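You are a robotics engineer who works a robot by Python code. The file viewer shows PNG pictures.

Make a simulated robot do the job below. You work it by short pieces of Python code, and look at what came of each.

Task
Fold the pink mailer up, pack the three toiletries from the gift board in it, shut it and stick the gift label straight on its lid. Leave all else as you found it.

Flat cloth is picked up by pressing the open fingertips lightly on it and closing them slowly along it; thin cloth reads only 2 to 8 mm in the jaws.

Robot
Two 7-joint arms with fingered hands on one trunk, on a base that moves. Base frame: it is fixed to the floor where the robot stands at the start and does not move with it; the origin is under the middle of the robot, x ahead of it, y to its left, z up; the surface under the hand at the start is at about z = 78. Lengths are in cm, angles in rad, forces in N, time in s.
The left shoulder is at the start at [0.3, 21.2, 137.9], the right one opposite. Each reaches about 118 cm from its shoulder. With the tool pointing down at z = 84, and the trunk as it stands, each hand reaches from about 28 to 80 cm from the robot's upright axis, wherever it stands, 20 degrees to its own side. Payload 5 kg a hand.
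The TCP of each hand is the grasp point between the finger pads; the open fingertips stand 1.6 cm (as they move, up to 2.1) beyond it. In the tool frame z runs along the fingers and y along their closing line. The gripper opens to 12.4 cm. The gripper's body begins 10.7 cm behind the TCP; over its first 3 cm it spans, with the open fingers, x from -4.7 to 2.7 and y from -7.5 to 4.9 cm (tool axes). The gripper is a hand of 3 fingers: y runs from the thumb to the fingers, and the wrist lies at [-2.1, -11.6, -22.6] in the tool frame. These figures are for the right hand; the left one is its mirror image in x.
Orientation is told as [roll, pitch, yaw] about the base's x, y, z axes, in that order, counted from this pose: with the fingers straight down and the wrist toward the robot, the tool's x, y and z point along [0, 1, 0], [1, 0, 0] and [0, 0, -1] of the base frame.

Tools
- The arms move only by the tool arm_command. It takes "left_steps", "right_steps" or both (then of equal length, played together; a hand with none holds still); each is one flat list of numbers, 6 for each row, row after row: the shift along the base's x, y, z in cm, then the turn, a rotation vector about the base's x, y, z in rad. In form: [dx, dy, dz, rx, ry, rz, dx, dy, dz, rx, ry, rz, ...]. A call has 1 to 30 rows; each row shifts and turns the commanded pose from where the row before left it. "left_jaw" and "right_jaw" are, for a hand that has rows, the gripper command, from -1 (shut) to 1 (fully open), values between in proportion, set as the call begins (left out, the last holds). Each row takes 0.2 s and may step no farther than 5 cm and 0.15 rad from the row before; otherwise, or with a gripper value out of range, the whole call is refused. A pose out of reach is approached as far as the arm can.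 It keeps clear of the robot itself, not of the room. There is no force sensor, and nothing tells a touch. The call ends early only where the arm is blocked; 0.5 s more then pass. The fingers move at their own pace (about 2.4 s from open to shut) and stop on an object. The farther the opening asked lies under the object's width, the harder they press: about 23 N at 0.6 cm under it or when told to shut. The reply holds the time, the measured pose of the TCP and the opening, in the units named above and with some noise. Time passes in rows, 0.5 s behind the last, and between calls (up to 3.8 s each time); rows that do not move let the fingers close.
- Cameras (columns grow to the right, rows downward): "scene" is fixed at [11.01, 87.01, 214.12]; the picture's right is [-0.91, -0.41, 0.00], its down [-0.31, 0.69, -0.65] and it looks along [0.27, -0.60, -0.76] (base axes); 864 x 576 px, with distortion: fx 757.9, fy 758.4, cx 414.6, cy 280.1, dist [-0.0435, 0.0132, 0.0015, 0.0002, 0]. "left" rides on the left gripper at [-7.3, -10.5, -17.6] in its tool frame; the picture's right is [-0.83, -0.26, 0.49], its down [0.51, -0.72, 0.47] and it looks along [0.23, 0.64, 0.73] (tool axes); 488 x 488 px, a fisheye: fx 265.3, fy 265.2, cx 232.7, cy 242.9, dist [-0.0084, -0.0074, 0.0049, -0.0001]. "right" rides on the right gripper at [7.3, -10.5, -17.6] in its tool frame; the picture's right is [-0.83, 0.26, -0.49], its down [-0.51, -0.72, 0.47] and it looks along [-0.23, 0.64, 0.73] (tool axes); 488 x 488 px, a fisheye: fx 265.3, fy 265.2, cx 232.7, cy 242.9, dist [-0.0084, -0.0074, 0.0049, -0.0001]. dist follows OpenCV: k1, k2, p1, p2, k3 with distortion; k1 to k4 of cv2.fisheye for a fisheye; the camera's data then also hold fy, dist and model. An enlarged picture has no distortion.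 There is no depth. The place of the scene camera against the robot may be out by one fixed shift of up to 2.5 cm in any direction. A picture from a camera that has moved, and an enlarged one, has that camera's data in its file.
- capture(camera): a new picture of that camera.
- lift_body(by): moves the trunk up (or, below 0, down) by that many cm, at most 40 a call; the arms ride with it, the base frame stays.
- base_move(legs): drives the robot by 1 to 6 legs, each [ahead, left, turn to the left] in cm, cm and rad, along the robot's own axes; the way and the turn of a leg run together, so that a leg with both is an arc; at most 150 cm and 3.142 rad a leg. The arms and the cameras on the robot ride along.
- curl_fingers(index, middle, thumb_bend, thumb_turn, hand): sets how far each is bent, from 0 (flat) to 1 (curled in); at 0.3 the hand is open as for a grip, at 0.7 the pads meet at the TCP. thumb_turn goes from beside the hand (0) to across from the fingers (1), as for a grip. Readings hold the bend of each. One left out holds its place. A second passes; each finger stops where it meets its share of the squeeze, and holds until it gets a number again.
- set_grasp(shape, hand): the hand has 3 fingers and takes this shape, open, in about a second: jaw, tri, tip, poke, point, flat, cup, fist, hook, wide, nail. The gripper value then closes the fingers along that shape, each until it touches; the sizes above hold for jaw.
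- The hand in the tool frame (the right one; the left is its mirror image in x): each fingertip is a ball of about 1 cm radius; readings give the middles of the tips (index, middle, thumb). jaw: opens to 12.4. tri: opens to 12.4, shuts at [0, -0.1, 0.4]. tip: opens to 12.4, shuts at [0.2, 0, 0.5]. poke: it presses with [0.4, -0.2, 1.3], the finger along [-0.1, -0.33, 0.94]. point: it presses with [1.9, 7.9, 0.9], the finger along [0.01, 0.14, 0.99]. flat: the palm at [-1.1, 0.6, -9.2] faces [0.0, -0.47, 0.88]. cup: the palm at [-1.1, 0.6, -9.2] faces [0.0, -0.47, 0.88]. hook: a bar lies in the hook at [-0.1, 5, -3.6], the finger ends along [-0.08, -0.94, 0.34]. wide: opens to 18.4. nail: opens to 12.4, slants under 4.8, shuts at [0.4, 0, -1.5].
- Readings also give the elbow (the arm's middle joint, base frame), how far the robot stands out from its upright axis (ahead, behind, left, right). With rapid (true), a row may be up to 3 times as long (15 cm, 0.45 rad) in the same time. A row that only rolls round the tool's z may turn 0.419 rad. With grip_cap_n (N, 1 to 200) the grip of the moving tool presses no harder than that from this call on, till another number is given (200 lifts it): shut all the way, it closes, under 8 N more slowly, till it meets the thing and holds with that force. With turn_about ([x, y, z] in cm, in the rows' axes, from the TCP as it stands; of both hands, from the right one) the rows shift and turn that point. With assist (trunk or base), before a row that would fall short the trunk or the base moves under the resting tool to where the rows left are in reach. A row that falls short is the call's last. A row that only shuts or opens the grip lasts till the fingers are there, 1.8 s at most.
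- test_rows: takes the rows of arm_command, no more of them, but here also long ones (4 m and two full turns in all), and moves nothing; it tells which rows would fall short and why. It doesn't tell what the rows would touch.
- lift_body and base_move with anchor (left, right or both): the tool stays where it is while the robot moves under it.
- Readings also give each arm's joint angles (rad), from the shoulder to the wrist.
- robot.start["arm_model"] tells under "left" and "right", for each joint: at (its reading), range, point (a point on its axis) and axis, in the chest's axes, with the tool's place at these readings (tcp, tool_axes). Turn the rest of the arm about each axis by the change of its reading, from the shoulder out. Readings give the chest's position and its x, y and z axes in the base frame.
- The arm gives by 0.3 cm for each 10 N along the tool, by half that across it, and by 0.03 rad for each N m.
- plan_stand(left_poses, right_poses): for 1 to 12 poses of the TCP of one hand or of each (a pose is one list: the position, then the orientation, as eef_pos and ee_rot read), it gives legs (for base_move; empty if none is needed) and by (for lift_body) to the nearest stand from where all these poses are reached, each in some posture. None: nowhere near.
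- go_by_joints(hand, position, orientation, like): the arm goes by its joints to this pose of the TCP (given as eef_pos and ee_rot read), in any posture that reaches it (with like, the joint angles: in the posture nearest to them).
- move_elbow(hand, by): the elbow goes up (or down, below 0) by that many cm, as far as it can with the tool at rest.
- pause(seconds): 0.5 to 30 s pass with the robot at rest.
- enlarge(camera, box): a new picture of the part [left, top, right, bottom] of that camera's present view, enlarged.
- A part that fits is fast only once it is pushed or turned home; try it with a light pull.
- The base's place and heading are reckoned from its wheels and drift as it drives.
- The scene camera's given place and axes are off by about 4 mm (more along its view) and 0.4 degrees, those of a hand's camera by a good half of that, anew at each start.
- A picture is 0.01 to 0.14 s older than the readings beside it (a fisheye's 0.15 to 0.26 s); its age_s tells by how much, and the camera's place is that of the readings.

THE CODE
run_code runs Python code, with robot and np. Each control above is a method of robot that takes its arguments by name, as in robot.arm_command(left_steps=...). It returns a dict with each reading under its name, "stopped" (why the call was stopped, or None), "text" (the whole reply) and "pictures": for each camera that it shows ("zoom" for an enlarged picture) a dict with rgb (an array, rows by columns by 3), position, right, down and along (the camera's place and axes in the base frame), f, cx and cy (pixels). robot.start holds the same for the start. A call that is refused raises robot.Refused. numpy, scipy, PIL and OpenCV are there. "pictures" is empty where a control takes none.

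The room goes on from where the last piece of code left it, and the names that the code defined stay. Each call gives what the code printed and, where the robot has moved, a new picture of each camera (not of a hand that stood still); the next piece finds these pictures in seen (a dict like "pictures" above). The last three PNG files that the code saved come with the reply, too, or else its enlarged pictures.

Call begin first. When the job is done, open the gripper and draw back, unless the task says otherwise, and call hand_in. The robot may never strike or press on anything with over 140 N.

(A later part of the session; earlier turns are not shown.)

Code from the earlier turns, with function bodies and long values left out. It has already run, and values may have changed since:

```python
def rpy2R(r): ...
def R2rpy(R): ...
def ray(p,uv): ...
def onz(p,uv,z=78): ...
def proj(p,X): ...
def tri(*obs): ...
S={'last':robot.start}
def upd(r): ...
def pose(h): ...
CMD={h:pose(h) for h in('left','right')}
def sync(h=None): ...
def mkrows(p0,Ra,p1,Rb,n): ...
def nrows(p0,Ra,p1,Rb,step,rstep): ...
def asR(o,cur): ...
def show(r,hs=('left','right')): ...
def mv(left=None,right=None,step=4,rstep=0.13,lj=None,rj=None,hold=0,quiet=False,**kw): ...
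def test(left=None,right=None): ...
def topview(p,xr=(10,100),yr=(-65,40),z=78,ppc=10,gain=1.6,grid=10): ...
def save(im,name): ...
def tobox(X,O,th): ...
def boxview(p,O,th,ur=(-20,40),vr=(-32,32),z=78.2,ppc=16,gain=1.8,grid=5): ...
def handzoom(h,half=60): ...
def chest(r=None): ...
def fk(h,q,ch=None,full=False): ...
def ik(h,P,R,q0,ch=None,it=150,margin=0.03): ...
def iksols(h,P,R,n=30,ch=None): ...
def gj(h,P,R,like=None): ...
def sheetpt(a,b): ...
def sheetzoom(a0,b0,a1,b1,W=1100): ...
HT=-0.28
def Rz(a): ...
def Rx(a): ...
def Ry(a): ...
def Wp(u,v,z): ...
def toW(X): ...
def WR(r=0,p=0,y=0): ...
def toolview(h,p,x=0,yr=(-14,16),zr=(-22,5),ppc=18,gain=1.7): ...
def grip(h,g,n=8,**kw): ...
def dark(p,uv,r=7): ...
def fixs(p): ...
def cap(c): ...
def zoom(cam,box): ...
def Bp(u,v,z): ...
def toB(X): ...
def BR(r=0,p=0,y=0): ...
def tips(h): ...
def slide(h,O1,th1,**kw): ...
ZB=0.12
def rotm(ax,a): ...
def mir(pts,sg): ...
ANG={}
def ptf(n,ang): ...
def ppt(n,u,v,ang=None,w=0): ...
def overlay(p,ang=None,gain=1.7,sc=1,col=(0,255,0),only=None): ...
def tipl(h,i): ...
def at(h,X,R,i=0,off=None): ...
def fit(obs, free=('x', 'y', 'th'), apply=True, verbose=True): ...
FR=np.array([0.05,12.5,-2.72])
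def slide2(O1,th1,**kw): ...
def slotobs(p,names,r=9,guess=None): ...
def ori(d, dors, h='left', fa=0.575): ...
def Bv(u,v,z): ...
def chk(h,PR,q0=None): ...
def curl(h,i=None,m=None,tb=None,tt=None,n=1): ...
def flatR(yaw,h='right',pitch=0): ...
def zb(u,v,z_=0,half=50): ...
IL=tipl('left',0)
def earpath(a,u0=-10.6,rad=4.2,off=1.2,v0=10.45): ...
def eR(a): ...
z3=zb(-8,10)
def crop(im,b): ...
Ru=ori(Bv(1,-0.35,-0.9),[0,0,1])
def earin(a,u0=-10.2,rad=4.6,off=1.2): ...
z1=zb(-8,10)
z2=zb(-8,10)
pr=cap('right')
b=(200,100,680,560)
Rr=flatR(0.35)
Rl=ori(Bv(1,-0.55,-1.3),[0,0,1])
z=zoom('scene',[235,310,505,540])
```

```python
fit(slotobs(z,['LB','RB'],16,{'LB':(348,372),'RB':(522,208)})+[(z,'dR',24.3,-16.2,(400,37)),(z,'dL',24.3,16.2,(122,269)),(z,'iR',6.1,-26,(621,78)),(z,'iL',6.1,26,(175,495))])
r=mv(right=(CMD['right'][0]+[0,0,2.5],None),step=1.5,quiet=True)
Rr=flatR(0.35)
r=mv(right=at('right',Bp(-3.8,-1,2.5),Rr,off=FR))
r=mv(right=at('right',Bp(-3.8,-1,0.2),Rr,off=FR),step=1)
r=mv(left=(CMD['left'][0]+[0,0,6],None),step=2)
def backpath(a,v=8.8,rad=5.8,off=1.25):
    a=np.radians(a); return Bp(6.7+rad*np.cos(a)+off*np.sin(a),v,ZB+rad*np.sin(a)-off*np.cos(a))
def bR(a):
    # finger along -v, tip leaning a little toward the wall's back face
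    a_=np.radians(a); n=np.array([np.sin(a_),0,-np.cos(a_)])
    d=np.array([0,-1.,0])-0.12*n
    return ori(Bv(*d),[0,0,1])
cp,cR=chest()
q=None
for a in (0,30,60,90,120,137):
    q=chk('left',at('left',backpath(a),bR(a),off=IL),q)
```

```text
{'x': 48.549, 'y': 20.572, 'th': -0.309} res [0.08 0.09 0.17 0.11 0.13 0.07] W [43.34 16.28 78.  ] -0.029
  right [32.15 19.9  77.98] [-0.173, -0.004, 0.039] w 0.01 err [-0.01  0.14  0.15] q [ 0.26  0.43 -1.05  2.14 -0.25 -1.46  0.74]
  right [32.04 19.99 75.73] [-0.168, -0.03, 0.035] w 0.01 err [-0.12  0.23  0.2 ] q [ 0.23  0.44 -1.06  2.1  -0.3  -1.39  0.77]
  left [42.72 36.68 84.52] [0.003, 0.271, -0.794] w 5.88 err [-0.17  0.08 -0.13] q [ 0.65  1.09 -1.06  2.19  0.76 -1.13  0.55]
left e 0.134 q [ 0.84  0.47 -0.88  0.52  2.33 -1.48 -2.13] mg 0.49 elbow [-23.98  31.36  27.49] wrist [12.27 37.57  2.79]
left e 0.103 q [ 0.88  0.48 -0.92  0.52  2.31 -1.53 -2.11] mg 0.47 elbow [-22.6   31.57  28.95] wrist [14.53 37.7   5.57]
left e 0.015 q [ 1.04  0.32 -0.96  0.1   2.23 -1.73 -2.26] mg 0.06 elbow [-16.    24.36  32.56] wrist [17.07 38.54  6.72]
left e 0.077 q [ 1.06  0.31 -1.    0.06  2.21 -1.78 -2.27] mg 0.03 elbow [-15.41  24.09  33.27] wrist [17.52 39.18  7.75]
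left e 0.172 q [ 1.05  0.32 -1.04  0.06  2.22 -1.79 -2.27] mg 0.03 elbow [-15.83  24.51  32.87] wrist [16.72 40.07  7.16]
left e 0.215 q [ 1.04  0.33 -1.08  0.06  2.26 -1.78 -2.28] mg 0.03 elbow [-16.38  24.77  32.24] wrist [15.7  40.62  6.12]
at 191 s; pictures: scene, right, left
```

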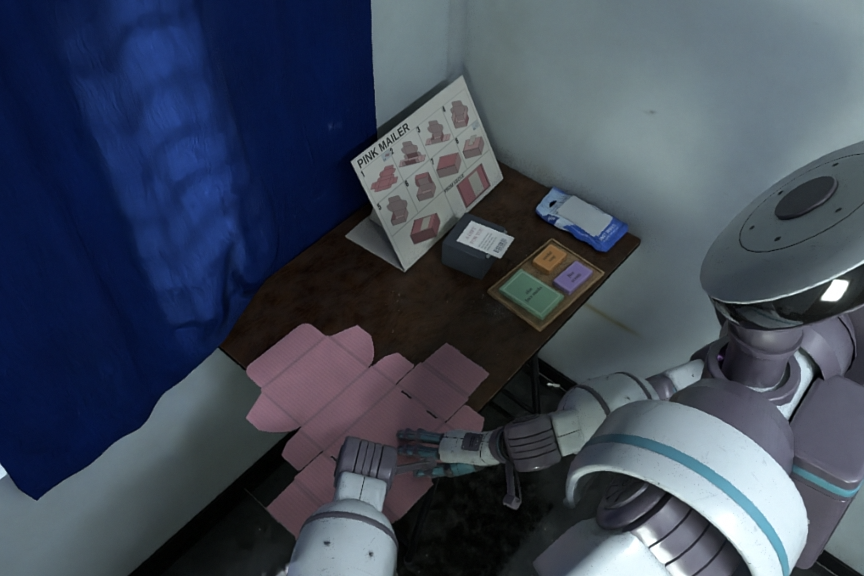

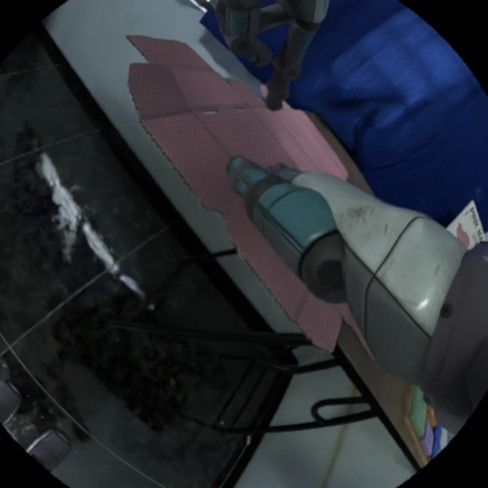

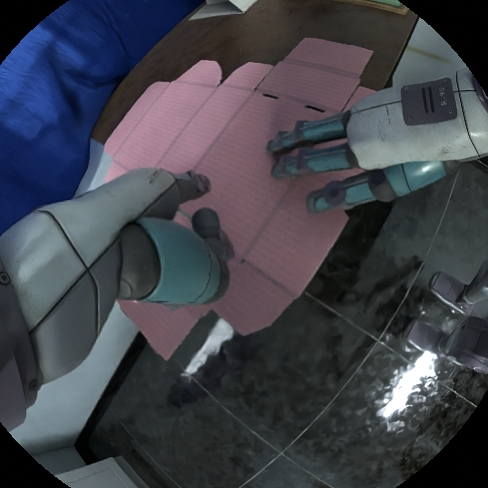

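```python
r=mv(left=[(CMD['left'][0]+[0,0,8],None),at('left',Bp(8,32,20),ori(Bv(0.6,-1,-0.7),[0,0,1]),off=IL)])
r=upd(robot.lift_body(by=-14,anchor='both')); print(r['text']); show(r)
```

```text
left [64.62 60.41 94.59] [0.001, -0.04, -1.339] w 6.38 err [-0.1   0.02  0.03] q [ 0.75  1.32 -0.86  1.55  2.01 -0.97 -1.15]
t: 196.6
left_eef_pos: [64.73, 60.36, 94.72]
left_ee_rot: [0.003, -0.037, -1.34]
left_gripper_width: 6.38
left_shape: fingers
left_bend: [0.0, 1.0, 1.0, 0.92]
left_fingertips: [[-1.55, 12.11, -3.25], [1.49, -0.84, -7.04], [-1.59, 4.27, -4.33]]
left_joint angles: [1.009, 1.602, -0.658, 1.806, 2.149, -1.009, -1.051]
left_elbow: [23.49, 90.78, 123.38]
right_eef_pos: [32.16, 19.71, 75.81]
right_ee_rot: [-0.17, -0.038, 0.04]
right_gripper_width: 11.92
right_shape: flat
right_bend: [0.0, 0.0, 0.7, 0.0]
right_fingertips: [[1.61, 11.93, -3.07], [-1.5, 13.09, -2.43], [5.07, 6.86, -5.8]]
right_joint angles: [0.506, 0.339, -1.014, 2.457, -0.38, -1.731, 0.557]
right_elbow: [-5.13, -8.38, 76.32]
trunk travel left (down, up): [-41.9, 14.4]
robot x, y, heading: [-5.69, 27.19, -0.285]
stands out: [63.9, 26.4, 78.5, 43.6]
chest position: [0.24, 25.79, 123.32]
chest axes: [[0.8456, -0.245, -0.4743], [0.2783, 0.9605, 0.0], [0.4556, -0.132, 0.8804]]
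  left [64.73 60.36 94.72] [0.003, -0.037, -1.34] w 6.38 err [ 0.01 -0.03  0.16] q [ 1.01  1.6  -0.66  1.81  2.15 -1.01 -1.05]
  right [32.16 19.71 75.81] [-0.17, -0.038, 0.04] w 11.92 err [ 0.   -0.05  0.28] q [ 0.51  0.34 -1.01  2.46 -0.38 -1.73  0.56]
at 197 s; pictures: scene, left
```

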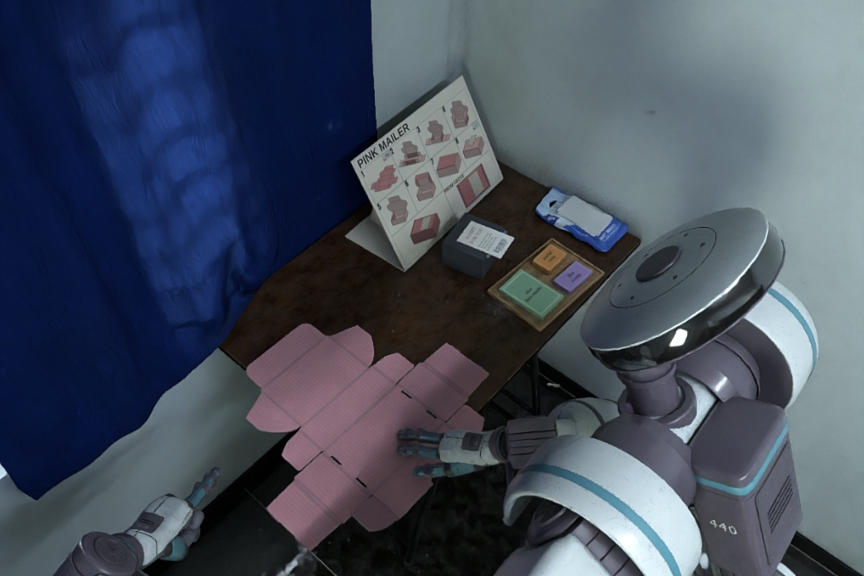

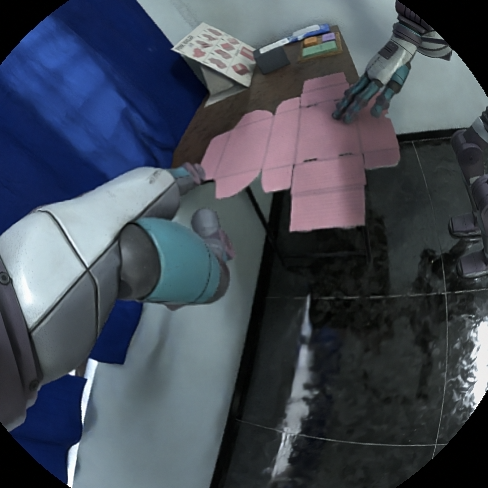

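```python
IL=tipl('left',0)
def bR(a):
    du=np.interp(a,[0,45,60,75,90,120,140],[0,-0.1,-0.15,-0.22,-0.12,0.15,0.25])
    dz=np.interp(a,[0,45,60,75,90,120,140],[0.05,0.0,-0.15,-0.55,-0.95,-1.05,-1.05])
    return ori(Bv(du,-1,dz),[0,0,1])
q=None
for a in (0,30,60,75,90,120,137):
    q=chk('left',at('left',backpath(a),bR(a),off=IL),q)
wp=[at('left',Bp(12.5,24,8),bR(0),off=IL),at('left',Bp(12.5,22,-2),bR(0),off=IL),at('left',Bp(12.5,10.3,-1.8),bR(0),off=IL)]
t=test(left=wp+[at('left',backpath(a),bR(a),off=IL) for a in (30,60,75,90,120,137)])
```

```text
left e 0.0 q [ 1.06  0.76 -0.78  1.14  2.29 -1.34 -1.8 ] mg 0.57 elbow [-25.56  43.15  14.99] wrist [16.19 39.29  0.66]
left e 0.0 q [ 1.12  0.78 -0.81  1.18  2.26 -1.38 -1.75] mg 0.6 elbow [-24.32  43.84  16.7 ] wrist [18.05 38.91  4.74]
left e 0.0 q [ 1.2   0.85 -0.86  1.32  2.15 -1.39 -1.64] mg 0.62 elbow [-23.94  46.36  20.31] wrist [18.71 37.48 12.26]
left e 0.0 q [ 1.35  0.93 -0.98  1.52  1.89 -1.39 -1.42] mg 0.62 elbow [-22.72  48.76  25.66] wrist [18.42 32.61 22.69]
left e 0.0 q [ 1.44  1.01 -1.06  1.75  1.67 -1.37 -1.1 ] mg 0.64 elbow [-23.86  51.08  29.39] wrist [13.97 28.04 29.17]
left e 0.0 q [ 1.37  1.16 -1.06  1.98  1.56 -1.24 -0.74] mg 0.53 elbow [-29.52  54.57  31.75] wrist [ 5.75 27.83 29.95]
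left e 0.0 q [ 1.33  1.21 -1.06  2.05  1.52 -1.17 -0.64] mg 0.46 elbow [-31.87  55.64  32.55] wrist [ 2.58 28.02 29.01]
every row is in reach
left fingertips at the last pose, as now bent (base frame): [[54.2, 28.0, 83.1], [58.1, 39.6, 89.5], [54.8, 35.3, 85.7]]
at 197 s; pictures: scene
```

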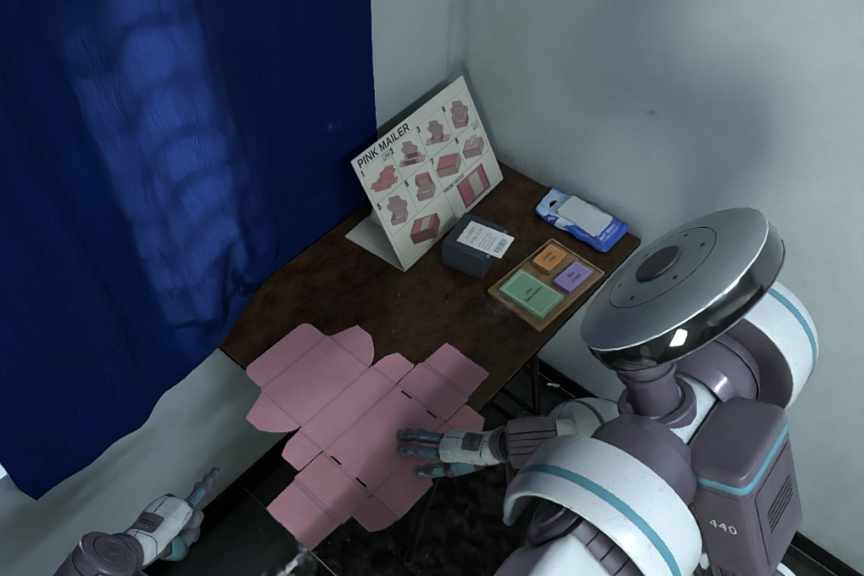

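```python
def bR(a):
    du=np.interp(a,[0,45,60,75,90,120,140],[0,-0.1,-0.15,-0.22,-0.12,0.15,0.25])
    dz=np.interp(a,[0,45,60,75,90,120,140],[0.15,0.05,-0.1,-0.5,-0.9,-1.05,-1.05])
    return ori(Bv(du,-1,dz),[0,0,1])
r=mv(left=[at('left',Bp(13,25,9),bR(0),off=IL),at('left',Bp(13,22,-2),bR(0),off=IL)])
r=mv(left=at('left',Bp(12.7,9.9,-2),bR(0),off=IL),step=2)
z1=zb(10,10,0,45)
r=mv(left=[at('left',backpath(a,v),bR(a),off=IL) for a,v in ((5,9.8),(15,9.7),(28,9.5),(36,7.5),(45,6.5))],step=1)
z2=zb(10,5,5,90); save(np.vstack([overlay(z1)[100:500],overlay(z2,{'B':45})]),'o.png')
```

```text
left [71.24 43.61 65.59] [0.002, -0.731, -1.88] w 6.38 err [ 0.03 -0.08  0.05] q [ 1.16  0.69 -0.73  0.67  2.33 -1.7  -2.02]
  left [67.2  32.34 65.45] [0.0, -0.727, -1.881] w 6.38 err [-0.04  0.08 -0.09] q [ 1.04  0.68 -0.71  1.    2.31 -1.45 -1.88]
  left [66.1  29.75 71.57] [0.001, -0.63, -1.983] w 6.42 err [-0.13 -0.11 -0.05] q [ 1.09  0.74 -0.75  1.2   2.24 -1.42 -1.73]
at 204 s; pictures: scene, left, o.png
```

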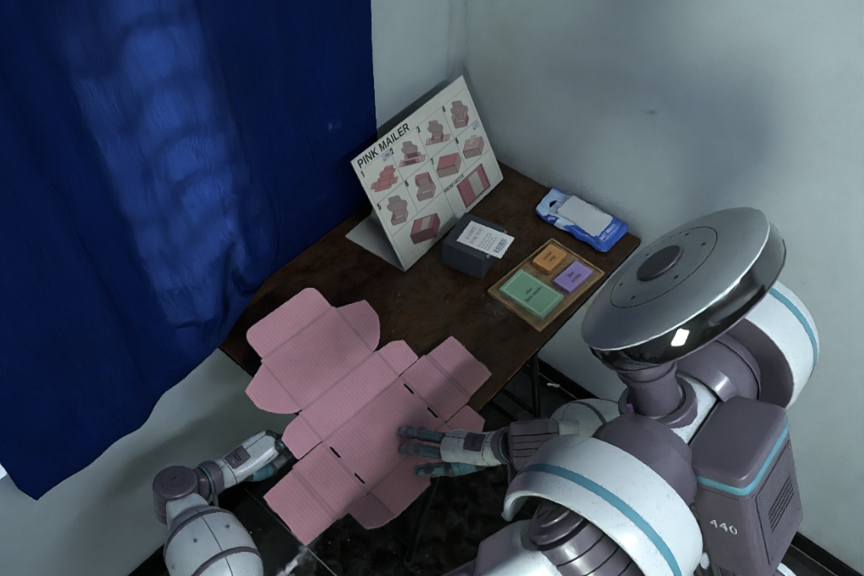

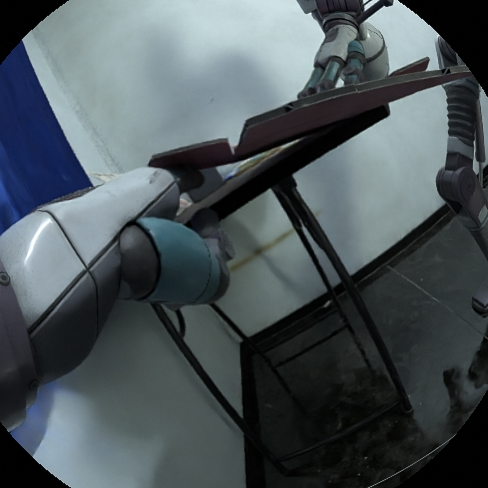

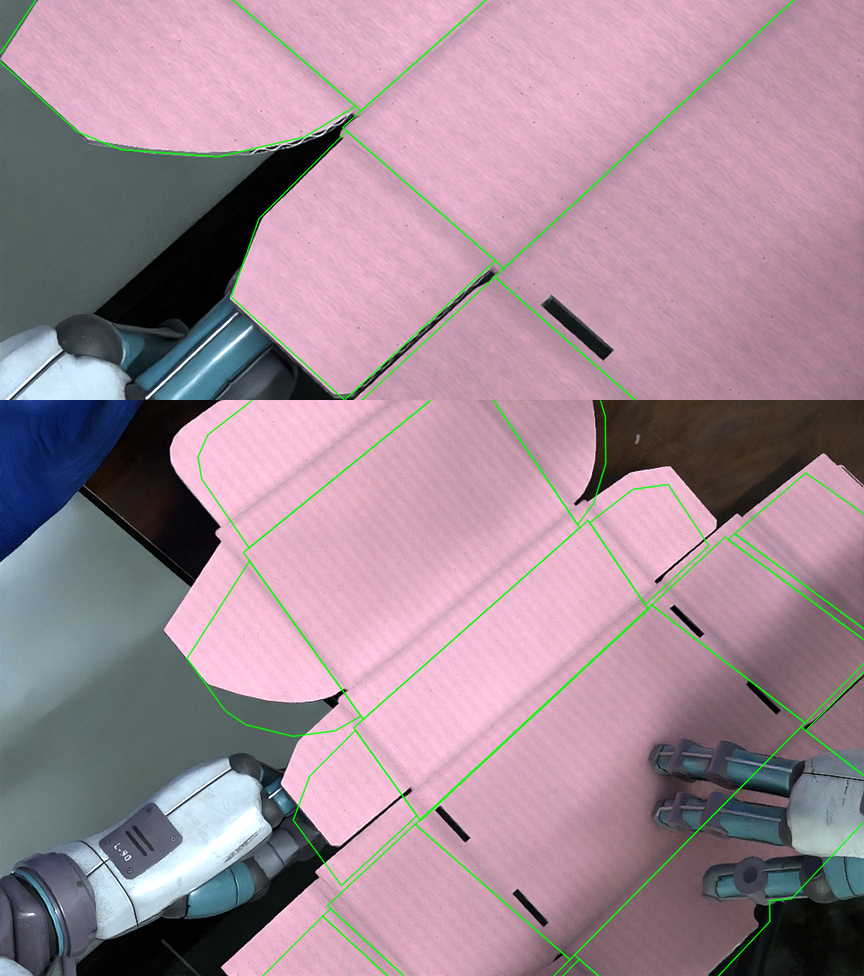

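```python
r=mv(left=[at('left',backpath(a,v),bR(a),off=IL) for a,v in ((36,7.5),(28,9.5),(15,9.7),(3,9.8))],step=1.5)
r=mv(right=(CMD['right'][0]+[0,0,2.5],None),step=1.5,quiet=True)
z=zb(2,0,0,90)
fit(slotobs(z,['LB','RB','LF'],18)+[])
Rr=flatR(0.3,pitch=-0.08)
r=mv(right=at('right',Bp(1.5,0,2.5),Rr,off=FR))
r=mv(right=at('right',Bp(1.5,0,0.0),Rr,off=FR),step=1)
r=mv(left=[at('left',backpath(a,v),bR(a),off=IL) for a,v in ((15,9.7),(28,9.5),(36,7.5),(45,6.5),(60,6.5))],step=1)
z2=zb(10,5,5,90); save(np.vstack([overlay(z)[100:500],overlay(z2,{'B':60})]),'o.png')
```

```text
left [67.06 32.35 66.59] [0.005, -0.72, -1.888] w 6.39 err [-0.08  0.1  -0.18] q [ 1.04  0.7  -0.71  1.05  2.31 -1.44 -1.86]
{'x': 47.851, 'y': 20.717, 'th': -0.253} res [0.09 0.03 0.11] W [42.63 16.23 78.  ] 0.027
  right [37.08 19.41 76.82] [-0.167, -0.075, 0.043] w 0.01 err [-0.01  0.16 -0.02] q [ 0.57  0.31 -0.96  2.41 -0.33 -1.7   0.53]
  right [37.03 19.44 74.8 ] [-0.168, -0.119, 0.044] w 0.01 err [-0.06  0.19  0.46] q [ 0.54  0.35 -0.98  2.38 -0.37 -1.6   0.58]
  left [64.68 32.34 74.  ] [0.002, -0.476, -1.968] w 6.27 err [-0.19  0.07 -0.08] q [ 1.1   0.86 -0.79  1.4   2.16 -1.32 -1.6 ]
at 212 s; pictures: scene, right, left, o.png
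```

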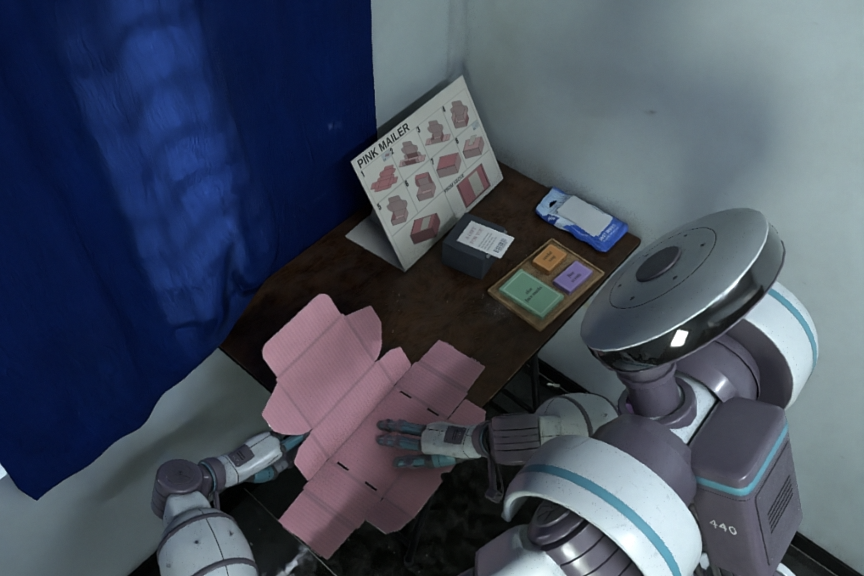

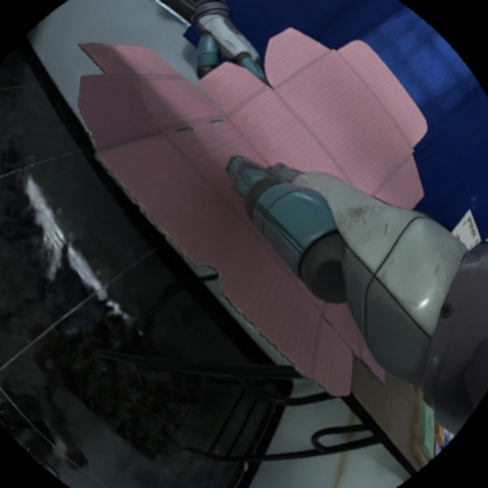

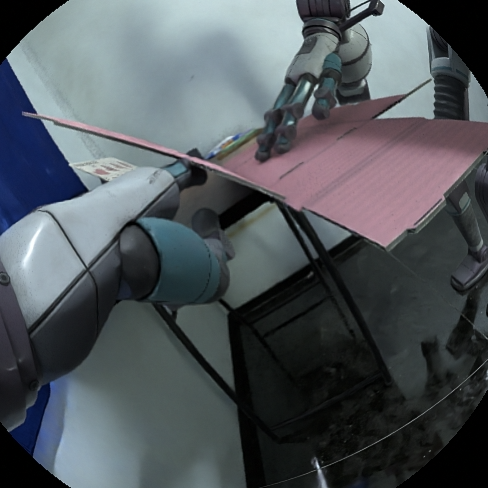

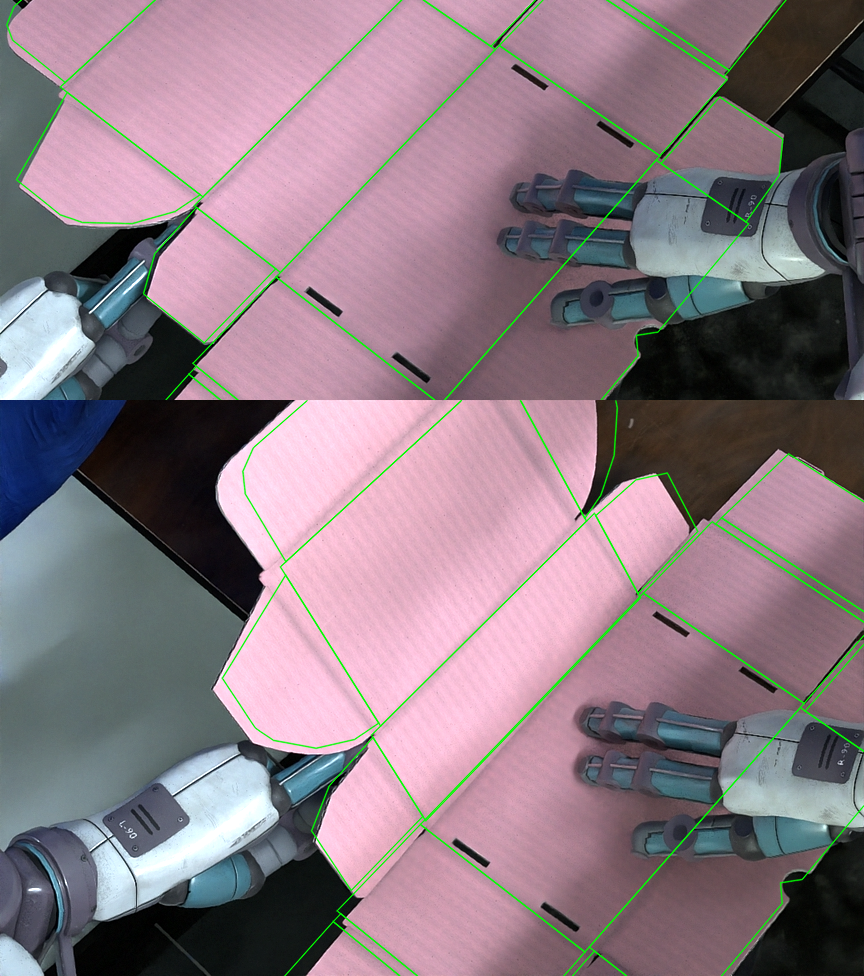

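```python
fit(slotobs(z2,['LB','RB','LF','RF'],18))
r=mv(left=[at('left',backpath(a,v),bR(a),off=IL) for a,v in ((66,6),(75,4.5),(88,2.5),(100,2))],step=1,rstep=0.08)
z2=zb(5,3,5,90); save(overlay(z2,{'B':100}),'o.png')
```

```text
{'x': 47.675, 'y': 20.755, 'th': -0.216} res [0.04 0.03 0.04 0.03] W [42.45 16.22 78.  ] 0.064
  left [59.15 32.91 83.12] [-0.001, 0.176, -1.809] w 6.05 err [-0.27 -0.06  0.04] q [ 1.34  1.02 -1.    1.95  1.53 -1.28 -0.76]
at 215 s; pictures: scene, right, left, o.png
```

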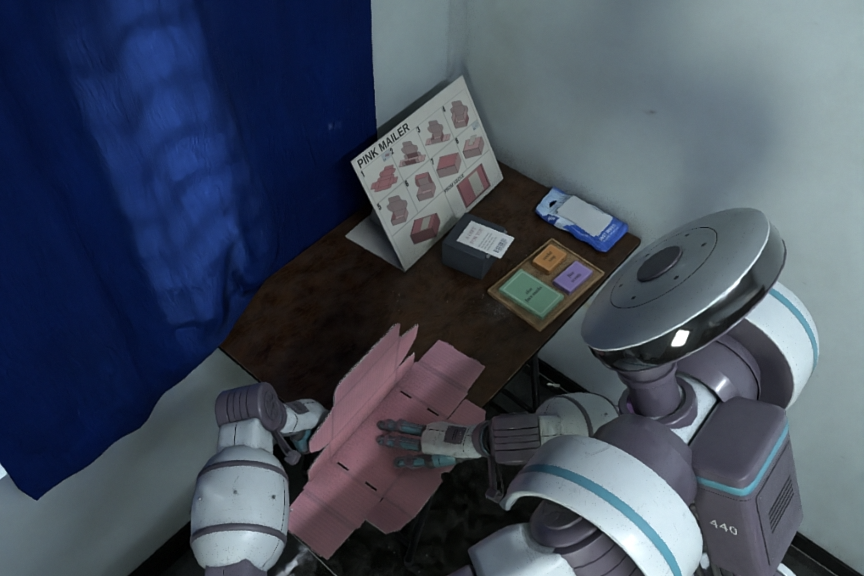

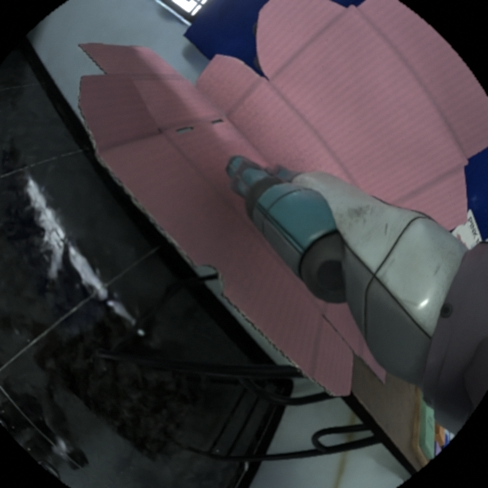

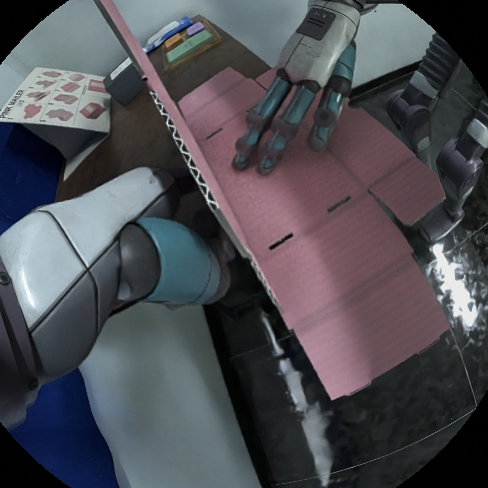

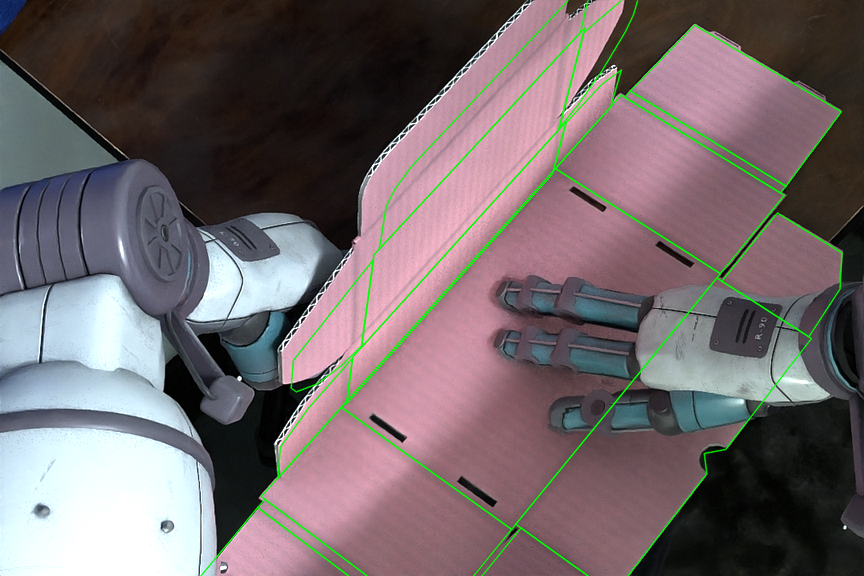

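```python
r=mv(left=[at('left',backpath(a,1.5),bR(a),off=IL) for a in (110,120,130,138)],step=0.8,rstep=0.08,hold=2)
z1=zb(3,3,8,90); p1=cap('left')
r=mv(left=[at('left',backpath(a,2.5),bR(a),off=IL) for a in (120,105,90)]+[at('left',Bp(12,5,6),bR(90),off=IL)],step=1,rstep=0.08,hold=2)
z2=zb(3,3,8,90); p2=cap('left')
save(np.vstack([np.hstack([overlay(z1,{'B':135}),overlay(p1,{'B':135},sc=576/488)]),np.hstack([overlay(z2,{'B':90}),overlay(p2,{'B':90},sc=576/488)])]),'o.png')
```

```text
left [52.22 34.14 82.47] [-0.002, 0.214, -1.548] w 6.99 err [-0.24  0.06  0.06] q [ 1.25  1.13 -1.    2.17  1.35 -1.2  -0.35]
  left [65.9  34.33 82.63] [-0.001, 0.147, -1.904] w 6.59 err [-0.14  0.01 -0.02] q [ 1.37  0.96 -0.97  1.74  1.62 -1.36 -1.  ]
at 223 s; pictures: scene, left, o.png
```

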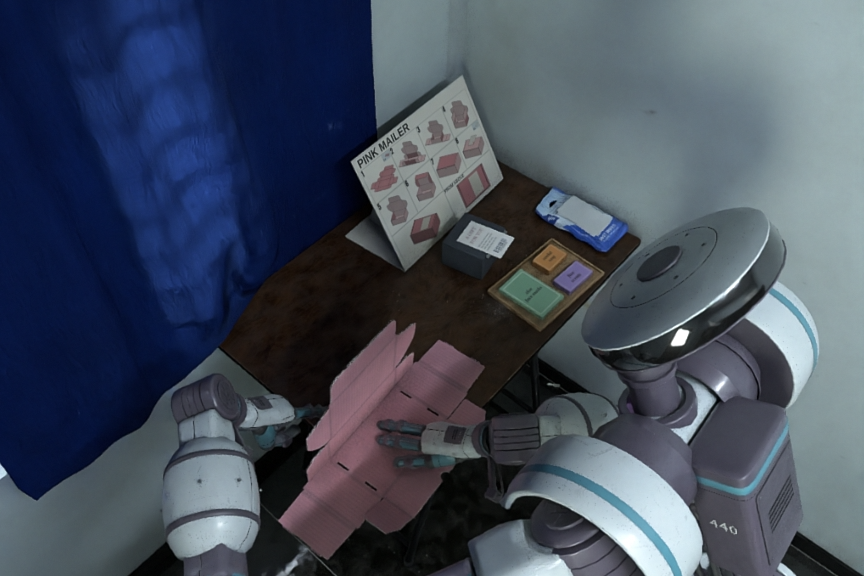

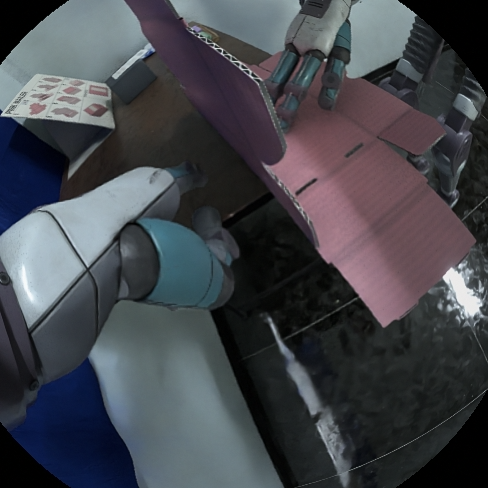

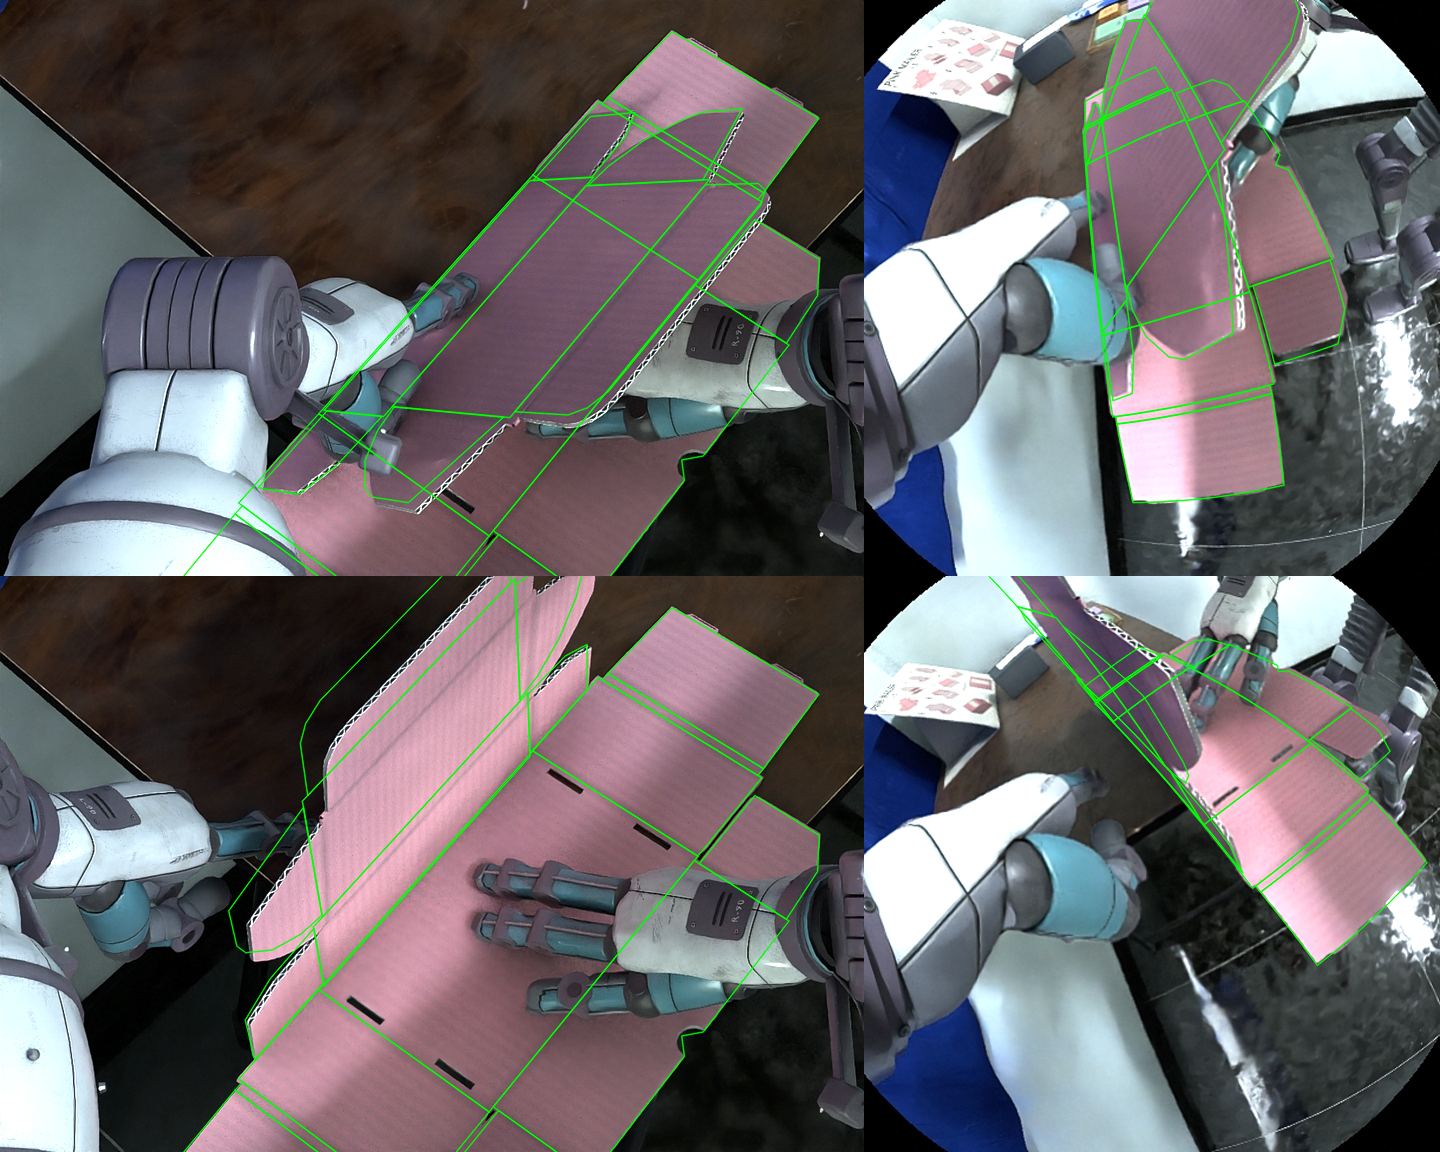

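```python
ANG.update(B=93,lid=1,dL=8)
r=mv(left=[at('left',Bp(12,20,14),bR(90),off=IL),at('left',Bp(0,24,14),ori(Bv(0.15,-1,-1.2),[0,0,1]),off=IL)])
r=upd(robot.lift_body(by=14,anchor='both')); show(r); print(r['trunk travel left (down, up)'],r['chest position'])
curl('left',tb=0.3,tt=1,n=2); curl('left',0,0,n=3); curl('left',tb=1,n=2)
print(S['last']['left_fingertips'])
```

```text
left [55.02 56.53 92.34] [0.002, 0.294, -1.646] w 6.59 err [-0.2  -0.06 -0.08] q [ 1.25  1.56 -0.87  2.09  1.78 -1.24 -0.89]
  left [55.06 56.58 92.28] [0.0, 0.294, -1.646] w 6.59 err [-0.16 -0.01 -0.14] q [ 1.01  1.35 -1.19  1.85  1.64 -1.1  -0.97]
  right [37.12 19.53 74.79] [-0.162, -0.127, 0.044] w 0.0 err [0.03 0.28 0.45] q [ 0.28  0.43 -1.05  2.02 -0.33 -1.27  0.8 ]
[-55.9, 0.4] [-6.35, 27.6, 137.49]
  left [0.0, 1.0, 0.32, 0.97] [[-1.57, 11.9, -3.01], [1.49, -0.84, -7.04], [0.04, -7.19, 0.23]]
  left [0.0, 0.39, 0.33, 0.98] [[-1.57, 11.9, -3.01], [1.51, 6.1, -0.14], [0.1, -7.35, 0.16]]
  left [0.0, 0.06, 1.0, 0.72] [[-1.57, 11.9, -3.01], [1.45, 12.12, -1.53], [-1.57, 2.68, -1.48]]
[[-1.57, 11.9, -3.01], [1.45, 12.12, -1.53], [-1.57, 2.68, -1.48]]
at 238 s; pictures: scene, left
```

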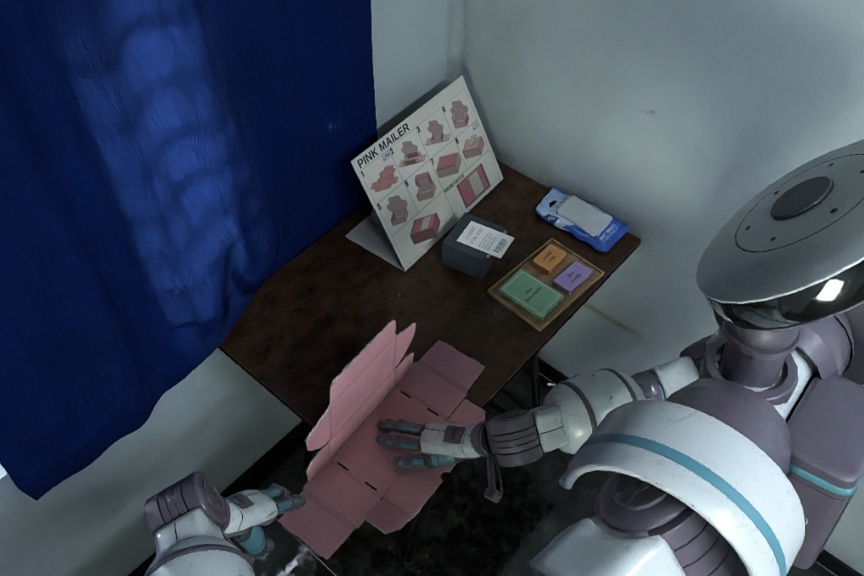

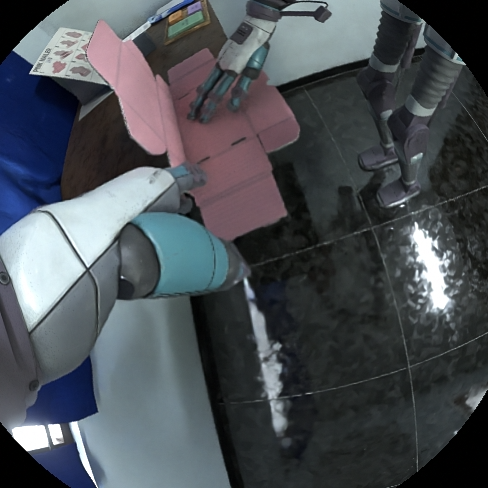

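```python
curl('left',0,0,1,1,n=3)
f=np.array(S['last']['left_fingertips'])
def level(h,R,axis):
    # roll about axis so index and middle tips are at equal height
    f=np.array(S['last'][h+'_fingertips']); axis=np.array(axis,float);axis/=np.linalg.norm(axis)
    a=np.linspace(-0.6,0.6,241); d=[abs((rotm(axis,x)@R@(f[0]-f[1]))[2]) for x in a]
    return rotm(axis,a[int(np.argmin(d))])@R
d=Bv(0.15,-1,-1.2)
Rl=level('left',ori(d,[0,0,1]),d); FL=f[:2].mean(0)
P,R=at('left',Bp(1.5,5.6,0.3),Rl,off=FL)
for n,x in dict(i=f[0],m=f[1],t=f[2],tIP=[-1,-2.7,-2.7],cam=[-7.3,-10.5,-17.6],wr=[2.1,-11.6,-22.6],mcp=[3.2,3.7,-9.2],heel=[4.7,-7,-13]).items(): print(n,toB(P+R@np.array(x)))
chk('left',(P,R))
```

```text
left [0.0, 0.0, 0.99, 0.4] [[-1.57, 11.9, -3.01], [1.45, 13.05, -2.39], [-5.03, 2.58, -2.31]]
i [0.06 6.4  0.3 ]
m [2.94 4.8  0.3 ]
t [-1.72 16.11  1.72]
tIP [ 2.51 20.    5.08]
cam [-7.8  24.73 19.01]
wr [-0.82 22.22 26.73]
mcp [ 3.21 11.29 10.03]
heel [ 4.52 19.91 17.45]
left e 0.0 q [ 0.93  1.04 -1.31  1.88  1.1  -0.87 -0.95] mg 0.63 elbow [-28.29  54.06  40.5 ] wrist [-0.77 22.2  26.69]
at 241 s; pictures: scene, right, left
```

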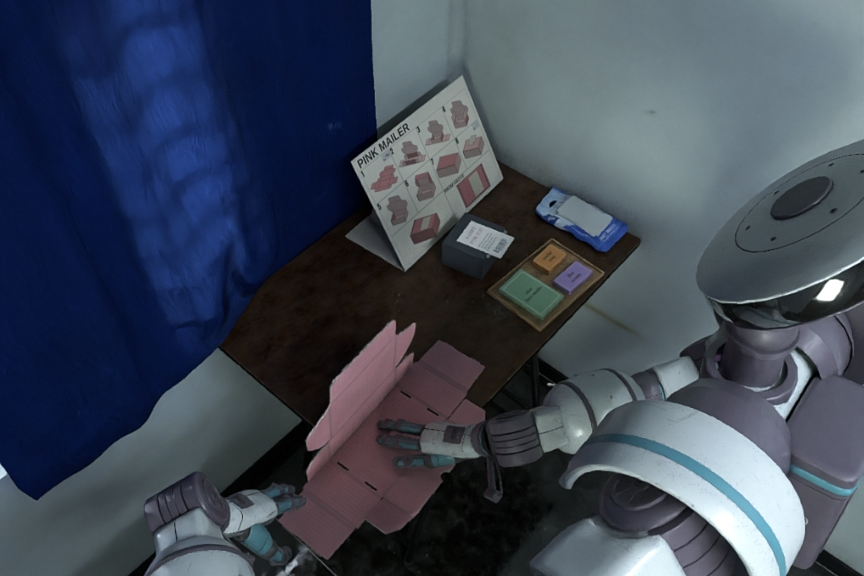

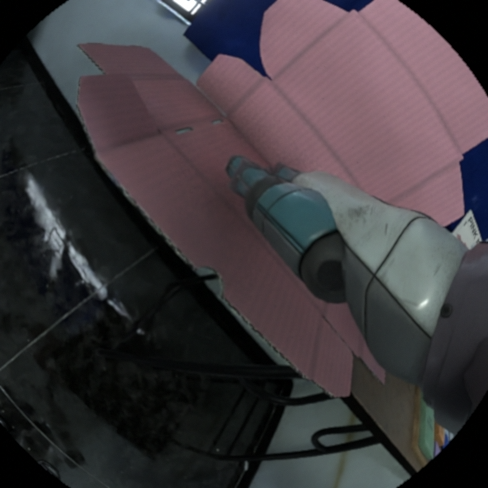

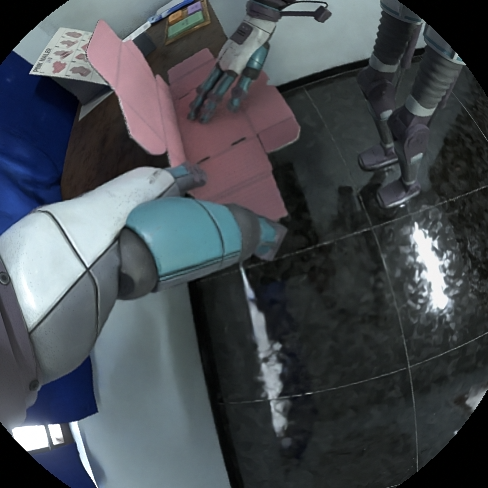

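```python
curl('left',0,0,0.35,1,n=3)
f=np.array(S['last']['left_fingertips'])
d=Bv(0.15,-1,-1.3)
Rl=level('left',ori(d,[0,0,1]),d); FL=f[:2].mean(0)
P,R=at('left',Bp(1.3,5.6,0.3),Rl,off=FL)
print([toB(P+R@x) for x in f])
r=mv(left=[at('left',Bp(0.5,14,12),Rl,off=FL),at('left',Bp(1.3,5.7,5),Rl,off=FL),at('left',Bp(1.3,5.7,2.2),Rl,off=FL)],step=3)
r=mv(left=at('left',Bp(1.3,5.7,0.0),Rl,off=FL),step=0.8); print(tips('left')[:,2])
r=mv(right=(CMD['right'][0]+[0,0,3],None),step=1.5,quiet=True)
def frontpath(a,v=3,rad=5.4,off=1.3):
    a=np.radians(a); return Bp(-6.7-rad*np.cos(a)-off*np.sin(a),v,ZB+rad*np.sin(a)-off*np.cos(a))
def fR(a):
    dz=np.interp(a,[0,30,60,90,140],[0.15,0.05,-0.15,-0.45,-0.7])
    return ori(Bv(0.94,0.34,dz),[0,0,1])
q=None
for a in (0,30,60,90,137): q=chk('right',at('right',frontpath(a),fR(a),off=FR),q)
wp=[at('right',Bp(-18,0,4),CMD['right'][1],off=FR),at('right',Bp(-18,1,-2),fR(0),off=FR),at('right',Bp(-12.2,3,-2),fR(0),off=FR)]
t=test(right=wp+[at('right',frontpath(a),fR(a),off=FR) for a in (30,60,90,137)])
```

```text
left [0.0, 0.0, 0.32, 0.8] [[-1.57, 11.9, -3.01], [1.45, 13.05, -2.39], [-4.28, -7.1, -0.22]]
[array([-0.1 ,  6.46,  0.3 ]), array([2.7 , 4.74, 0.3 ]), array([ 1.42, 25.4 ,  4.19])]
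  left [55.56 37.12 82.62] [0.353, 0.385, -1.95] w 17.62 err [-0.16 -0.17  0.03] q [ 0.92  1.03 -1.27  1.92  1.07 -0.94 -0.96]
  left [55.72 37.22 80.89] [0.354, 0.349, -1.956] w 17.71 err [-0.   -0.07  0.5 ] q [ 0.9   1.03 -1.27  1.88  1.1  -0.89 -1.01]
[79.06 79.02 82.97]
right e 0.001 q [-0.12  0.43 -0.97  1.72 -1.68 -0.6   1.88] mg 0.79 elbow [-64.22 -42.61  15.71] wrist [-40.69  -9.67  -2.28]
right e 0.0 q [-0.21  0.41 -0.85  1.89 -1.35 -0.5   1.47] mg 0.63 elbow [-68.15 -41.84  16.53] wrist [-40.56  -9.64   3.68]
right e 0.0 q [-0.14  0.46 -0.9   2.08 -0.74 -0.73  0.94] mg 0.43 elbow [-65.14 -44.14  16.54] wrist [-38.11  -9.3   12.25]
right e 0.0 q [ 0.03  0.45 -0.94  2.22 -0.3  -1.15  0.68] mg 0.29 elbow [-57.52 -44.18  15.29] wrist [-32.46  -8.17  21.48]
right e 0.0 q [ 0.18  0.38 -0.9   2.18 -0.06 -1.38  0.58] mg 0.33 elbow [-50.65 -41.55  14.3 ] wrist [-25.05  -7.07  25.2 ]
every row is in reach
right fingertips at the last pose, as now bent (base frame): [[43.7, 26.1, 83.0], [45.5, 23.1, 82.4], [38.6, 28.9, 86.0]]
at 250 s; pictures: scene, right, left
```

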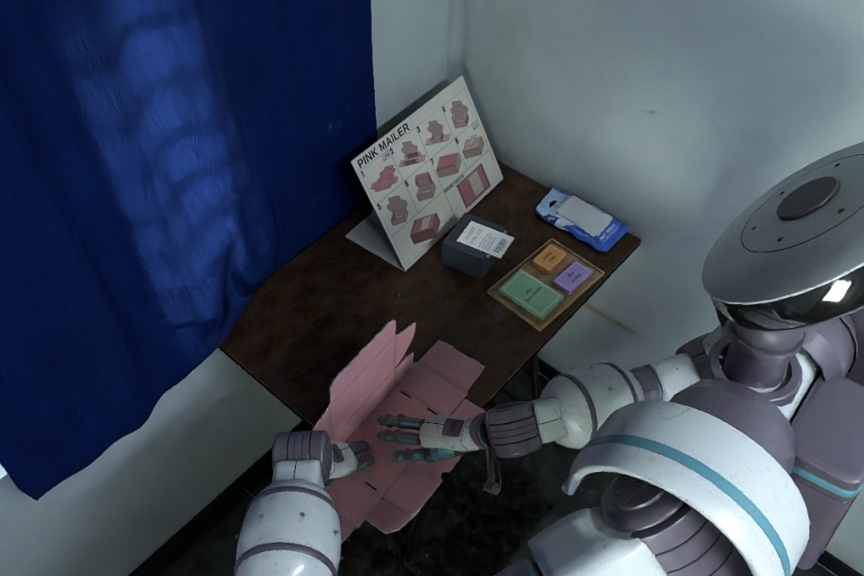

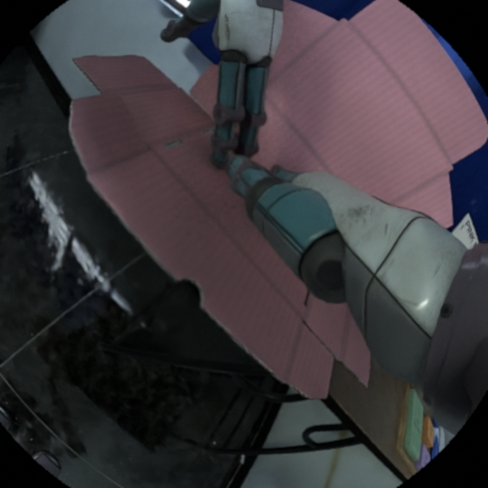

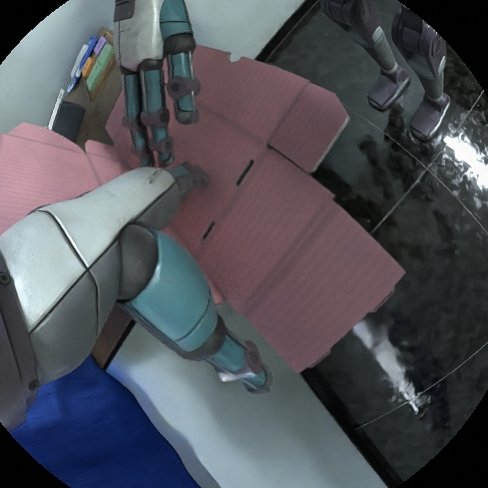

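```python
MR=tipl('right',1); print(MR)
def fR(a):
    dz=np.interp(a,[0,30,60,90,140],[0.15,0.05,-0.15,-0.45,-0.7])
    return ori(Bv(0.8,0.6,dz),[0,0,1])
r=mv(right=[at('right',Bp(-17,-2,5),CMD['right'][1],off=MR),at('right',Bp(-17.5,-1,3),fR(0),off=MR),at('right',Bp(-17.5,0,-2),fR(0),off=MR)])
r=mv(right=at('right',Bp(-12,4,-2),fR(0),off=MR),step=2)
p1=cap('left')
r=mv(right=[at('right',frontpath(a,4.5),fR(a),off=MR) for a in (5,15,30,45,60)],step=1)
p2=cap('left'); z2=zb(-3,0,3,90)
save(np.hstack([overlay(z2,{**ANG,'F':60}),overlay(p2,{**ANG,'F':60},sc=576/488)]),'o.png')
```

```text
[-1.54 13.1  -2.31]
  right [22.21 22.49 65.72] [0.009, -0.728, 0.425] w 11.9 err [-0.19  0.01  0.13] q [ 0.08  0.7  -1.26  1.76 -1.83 -0.59  2.18]
  right [28.59 25.27 65.64] [0.008, -0.725, 0.423] w 11.9 err [-0.05  0.06  0.05] q [ 0.13  0.6  -1.22  1.71 -1.74 -0.51  2.1 ]
  right [27.38 24.35 74.46] [0.007, -0.416, 0.428] w 11.9 err [-0.36  0.08 -0.17] q [ 0.28  0.72 -1.31  2.1  -0.59 -0.68  1.11]
at 258 s; pictures: scene, right, o.png
```

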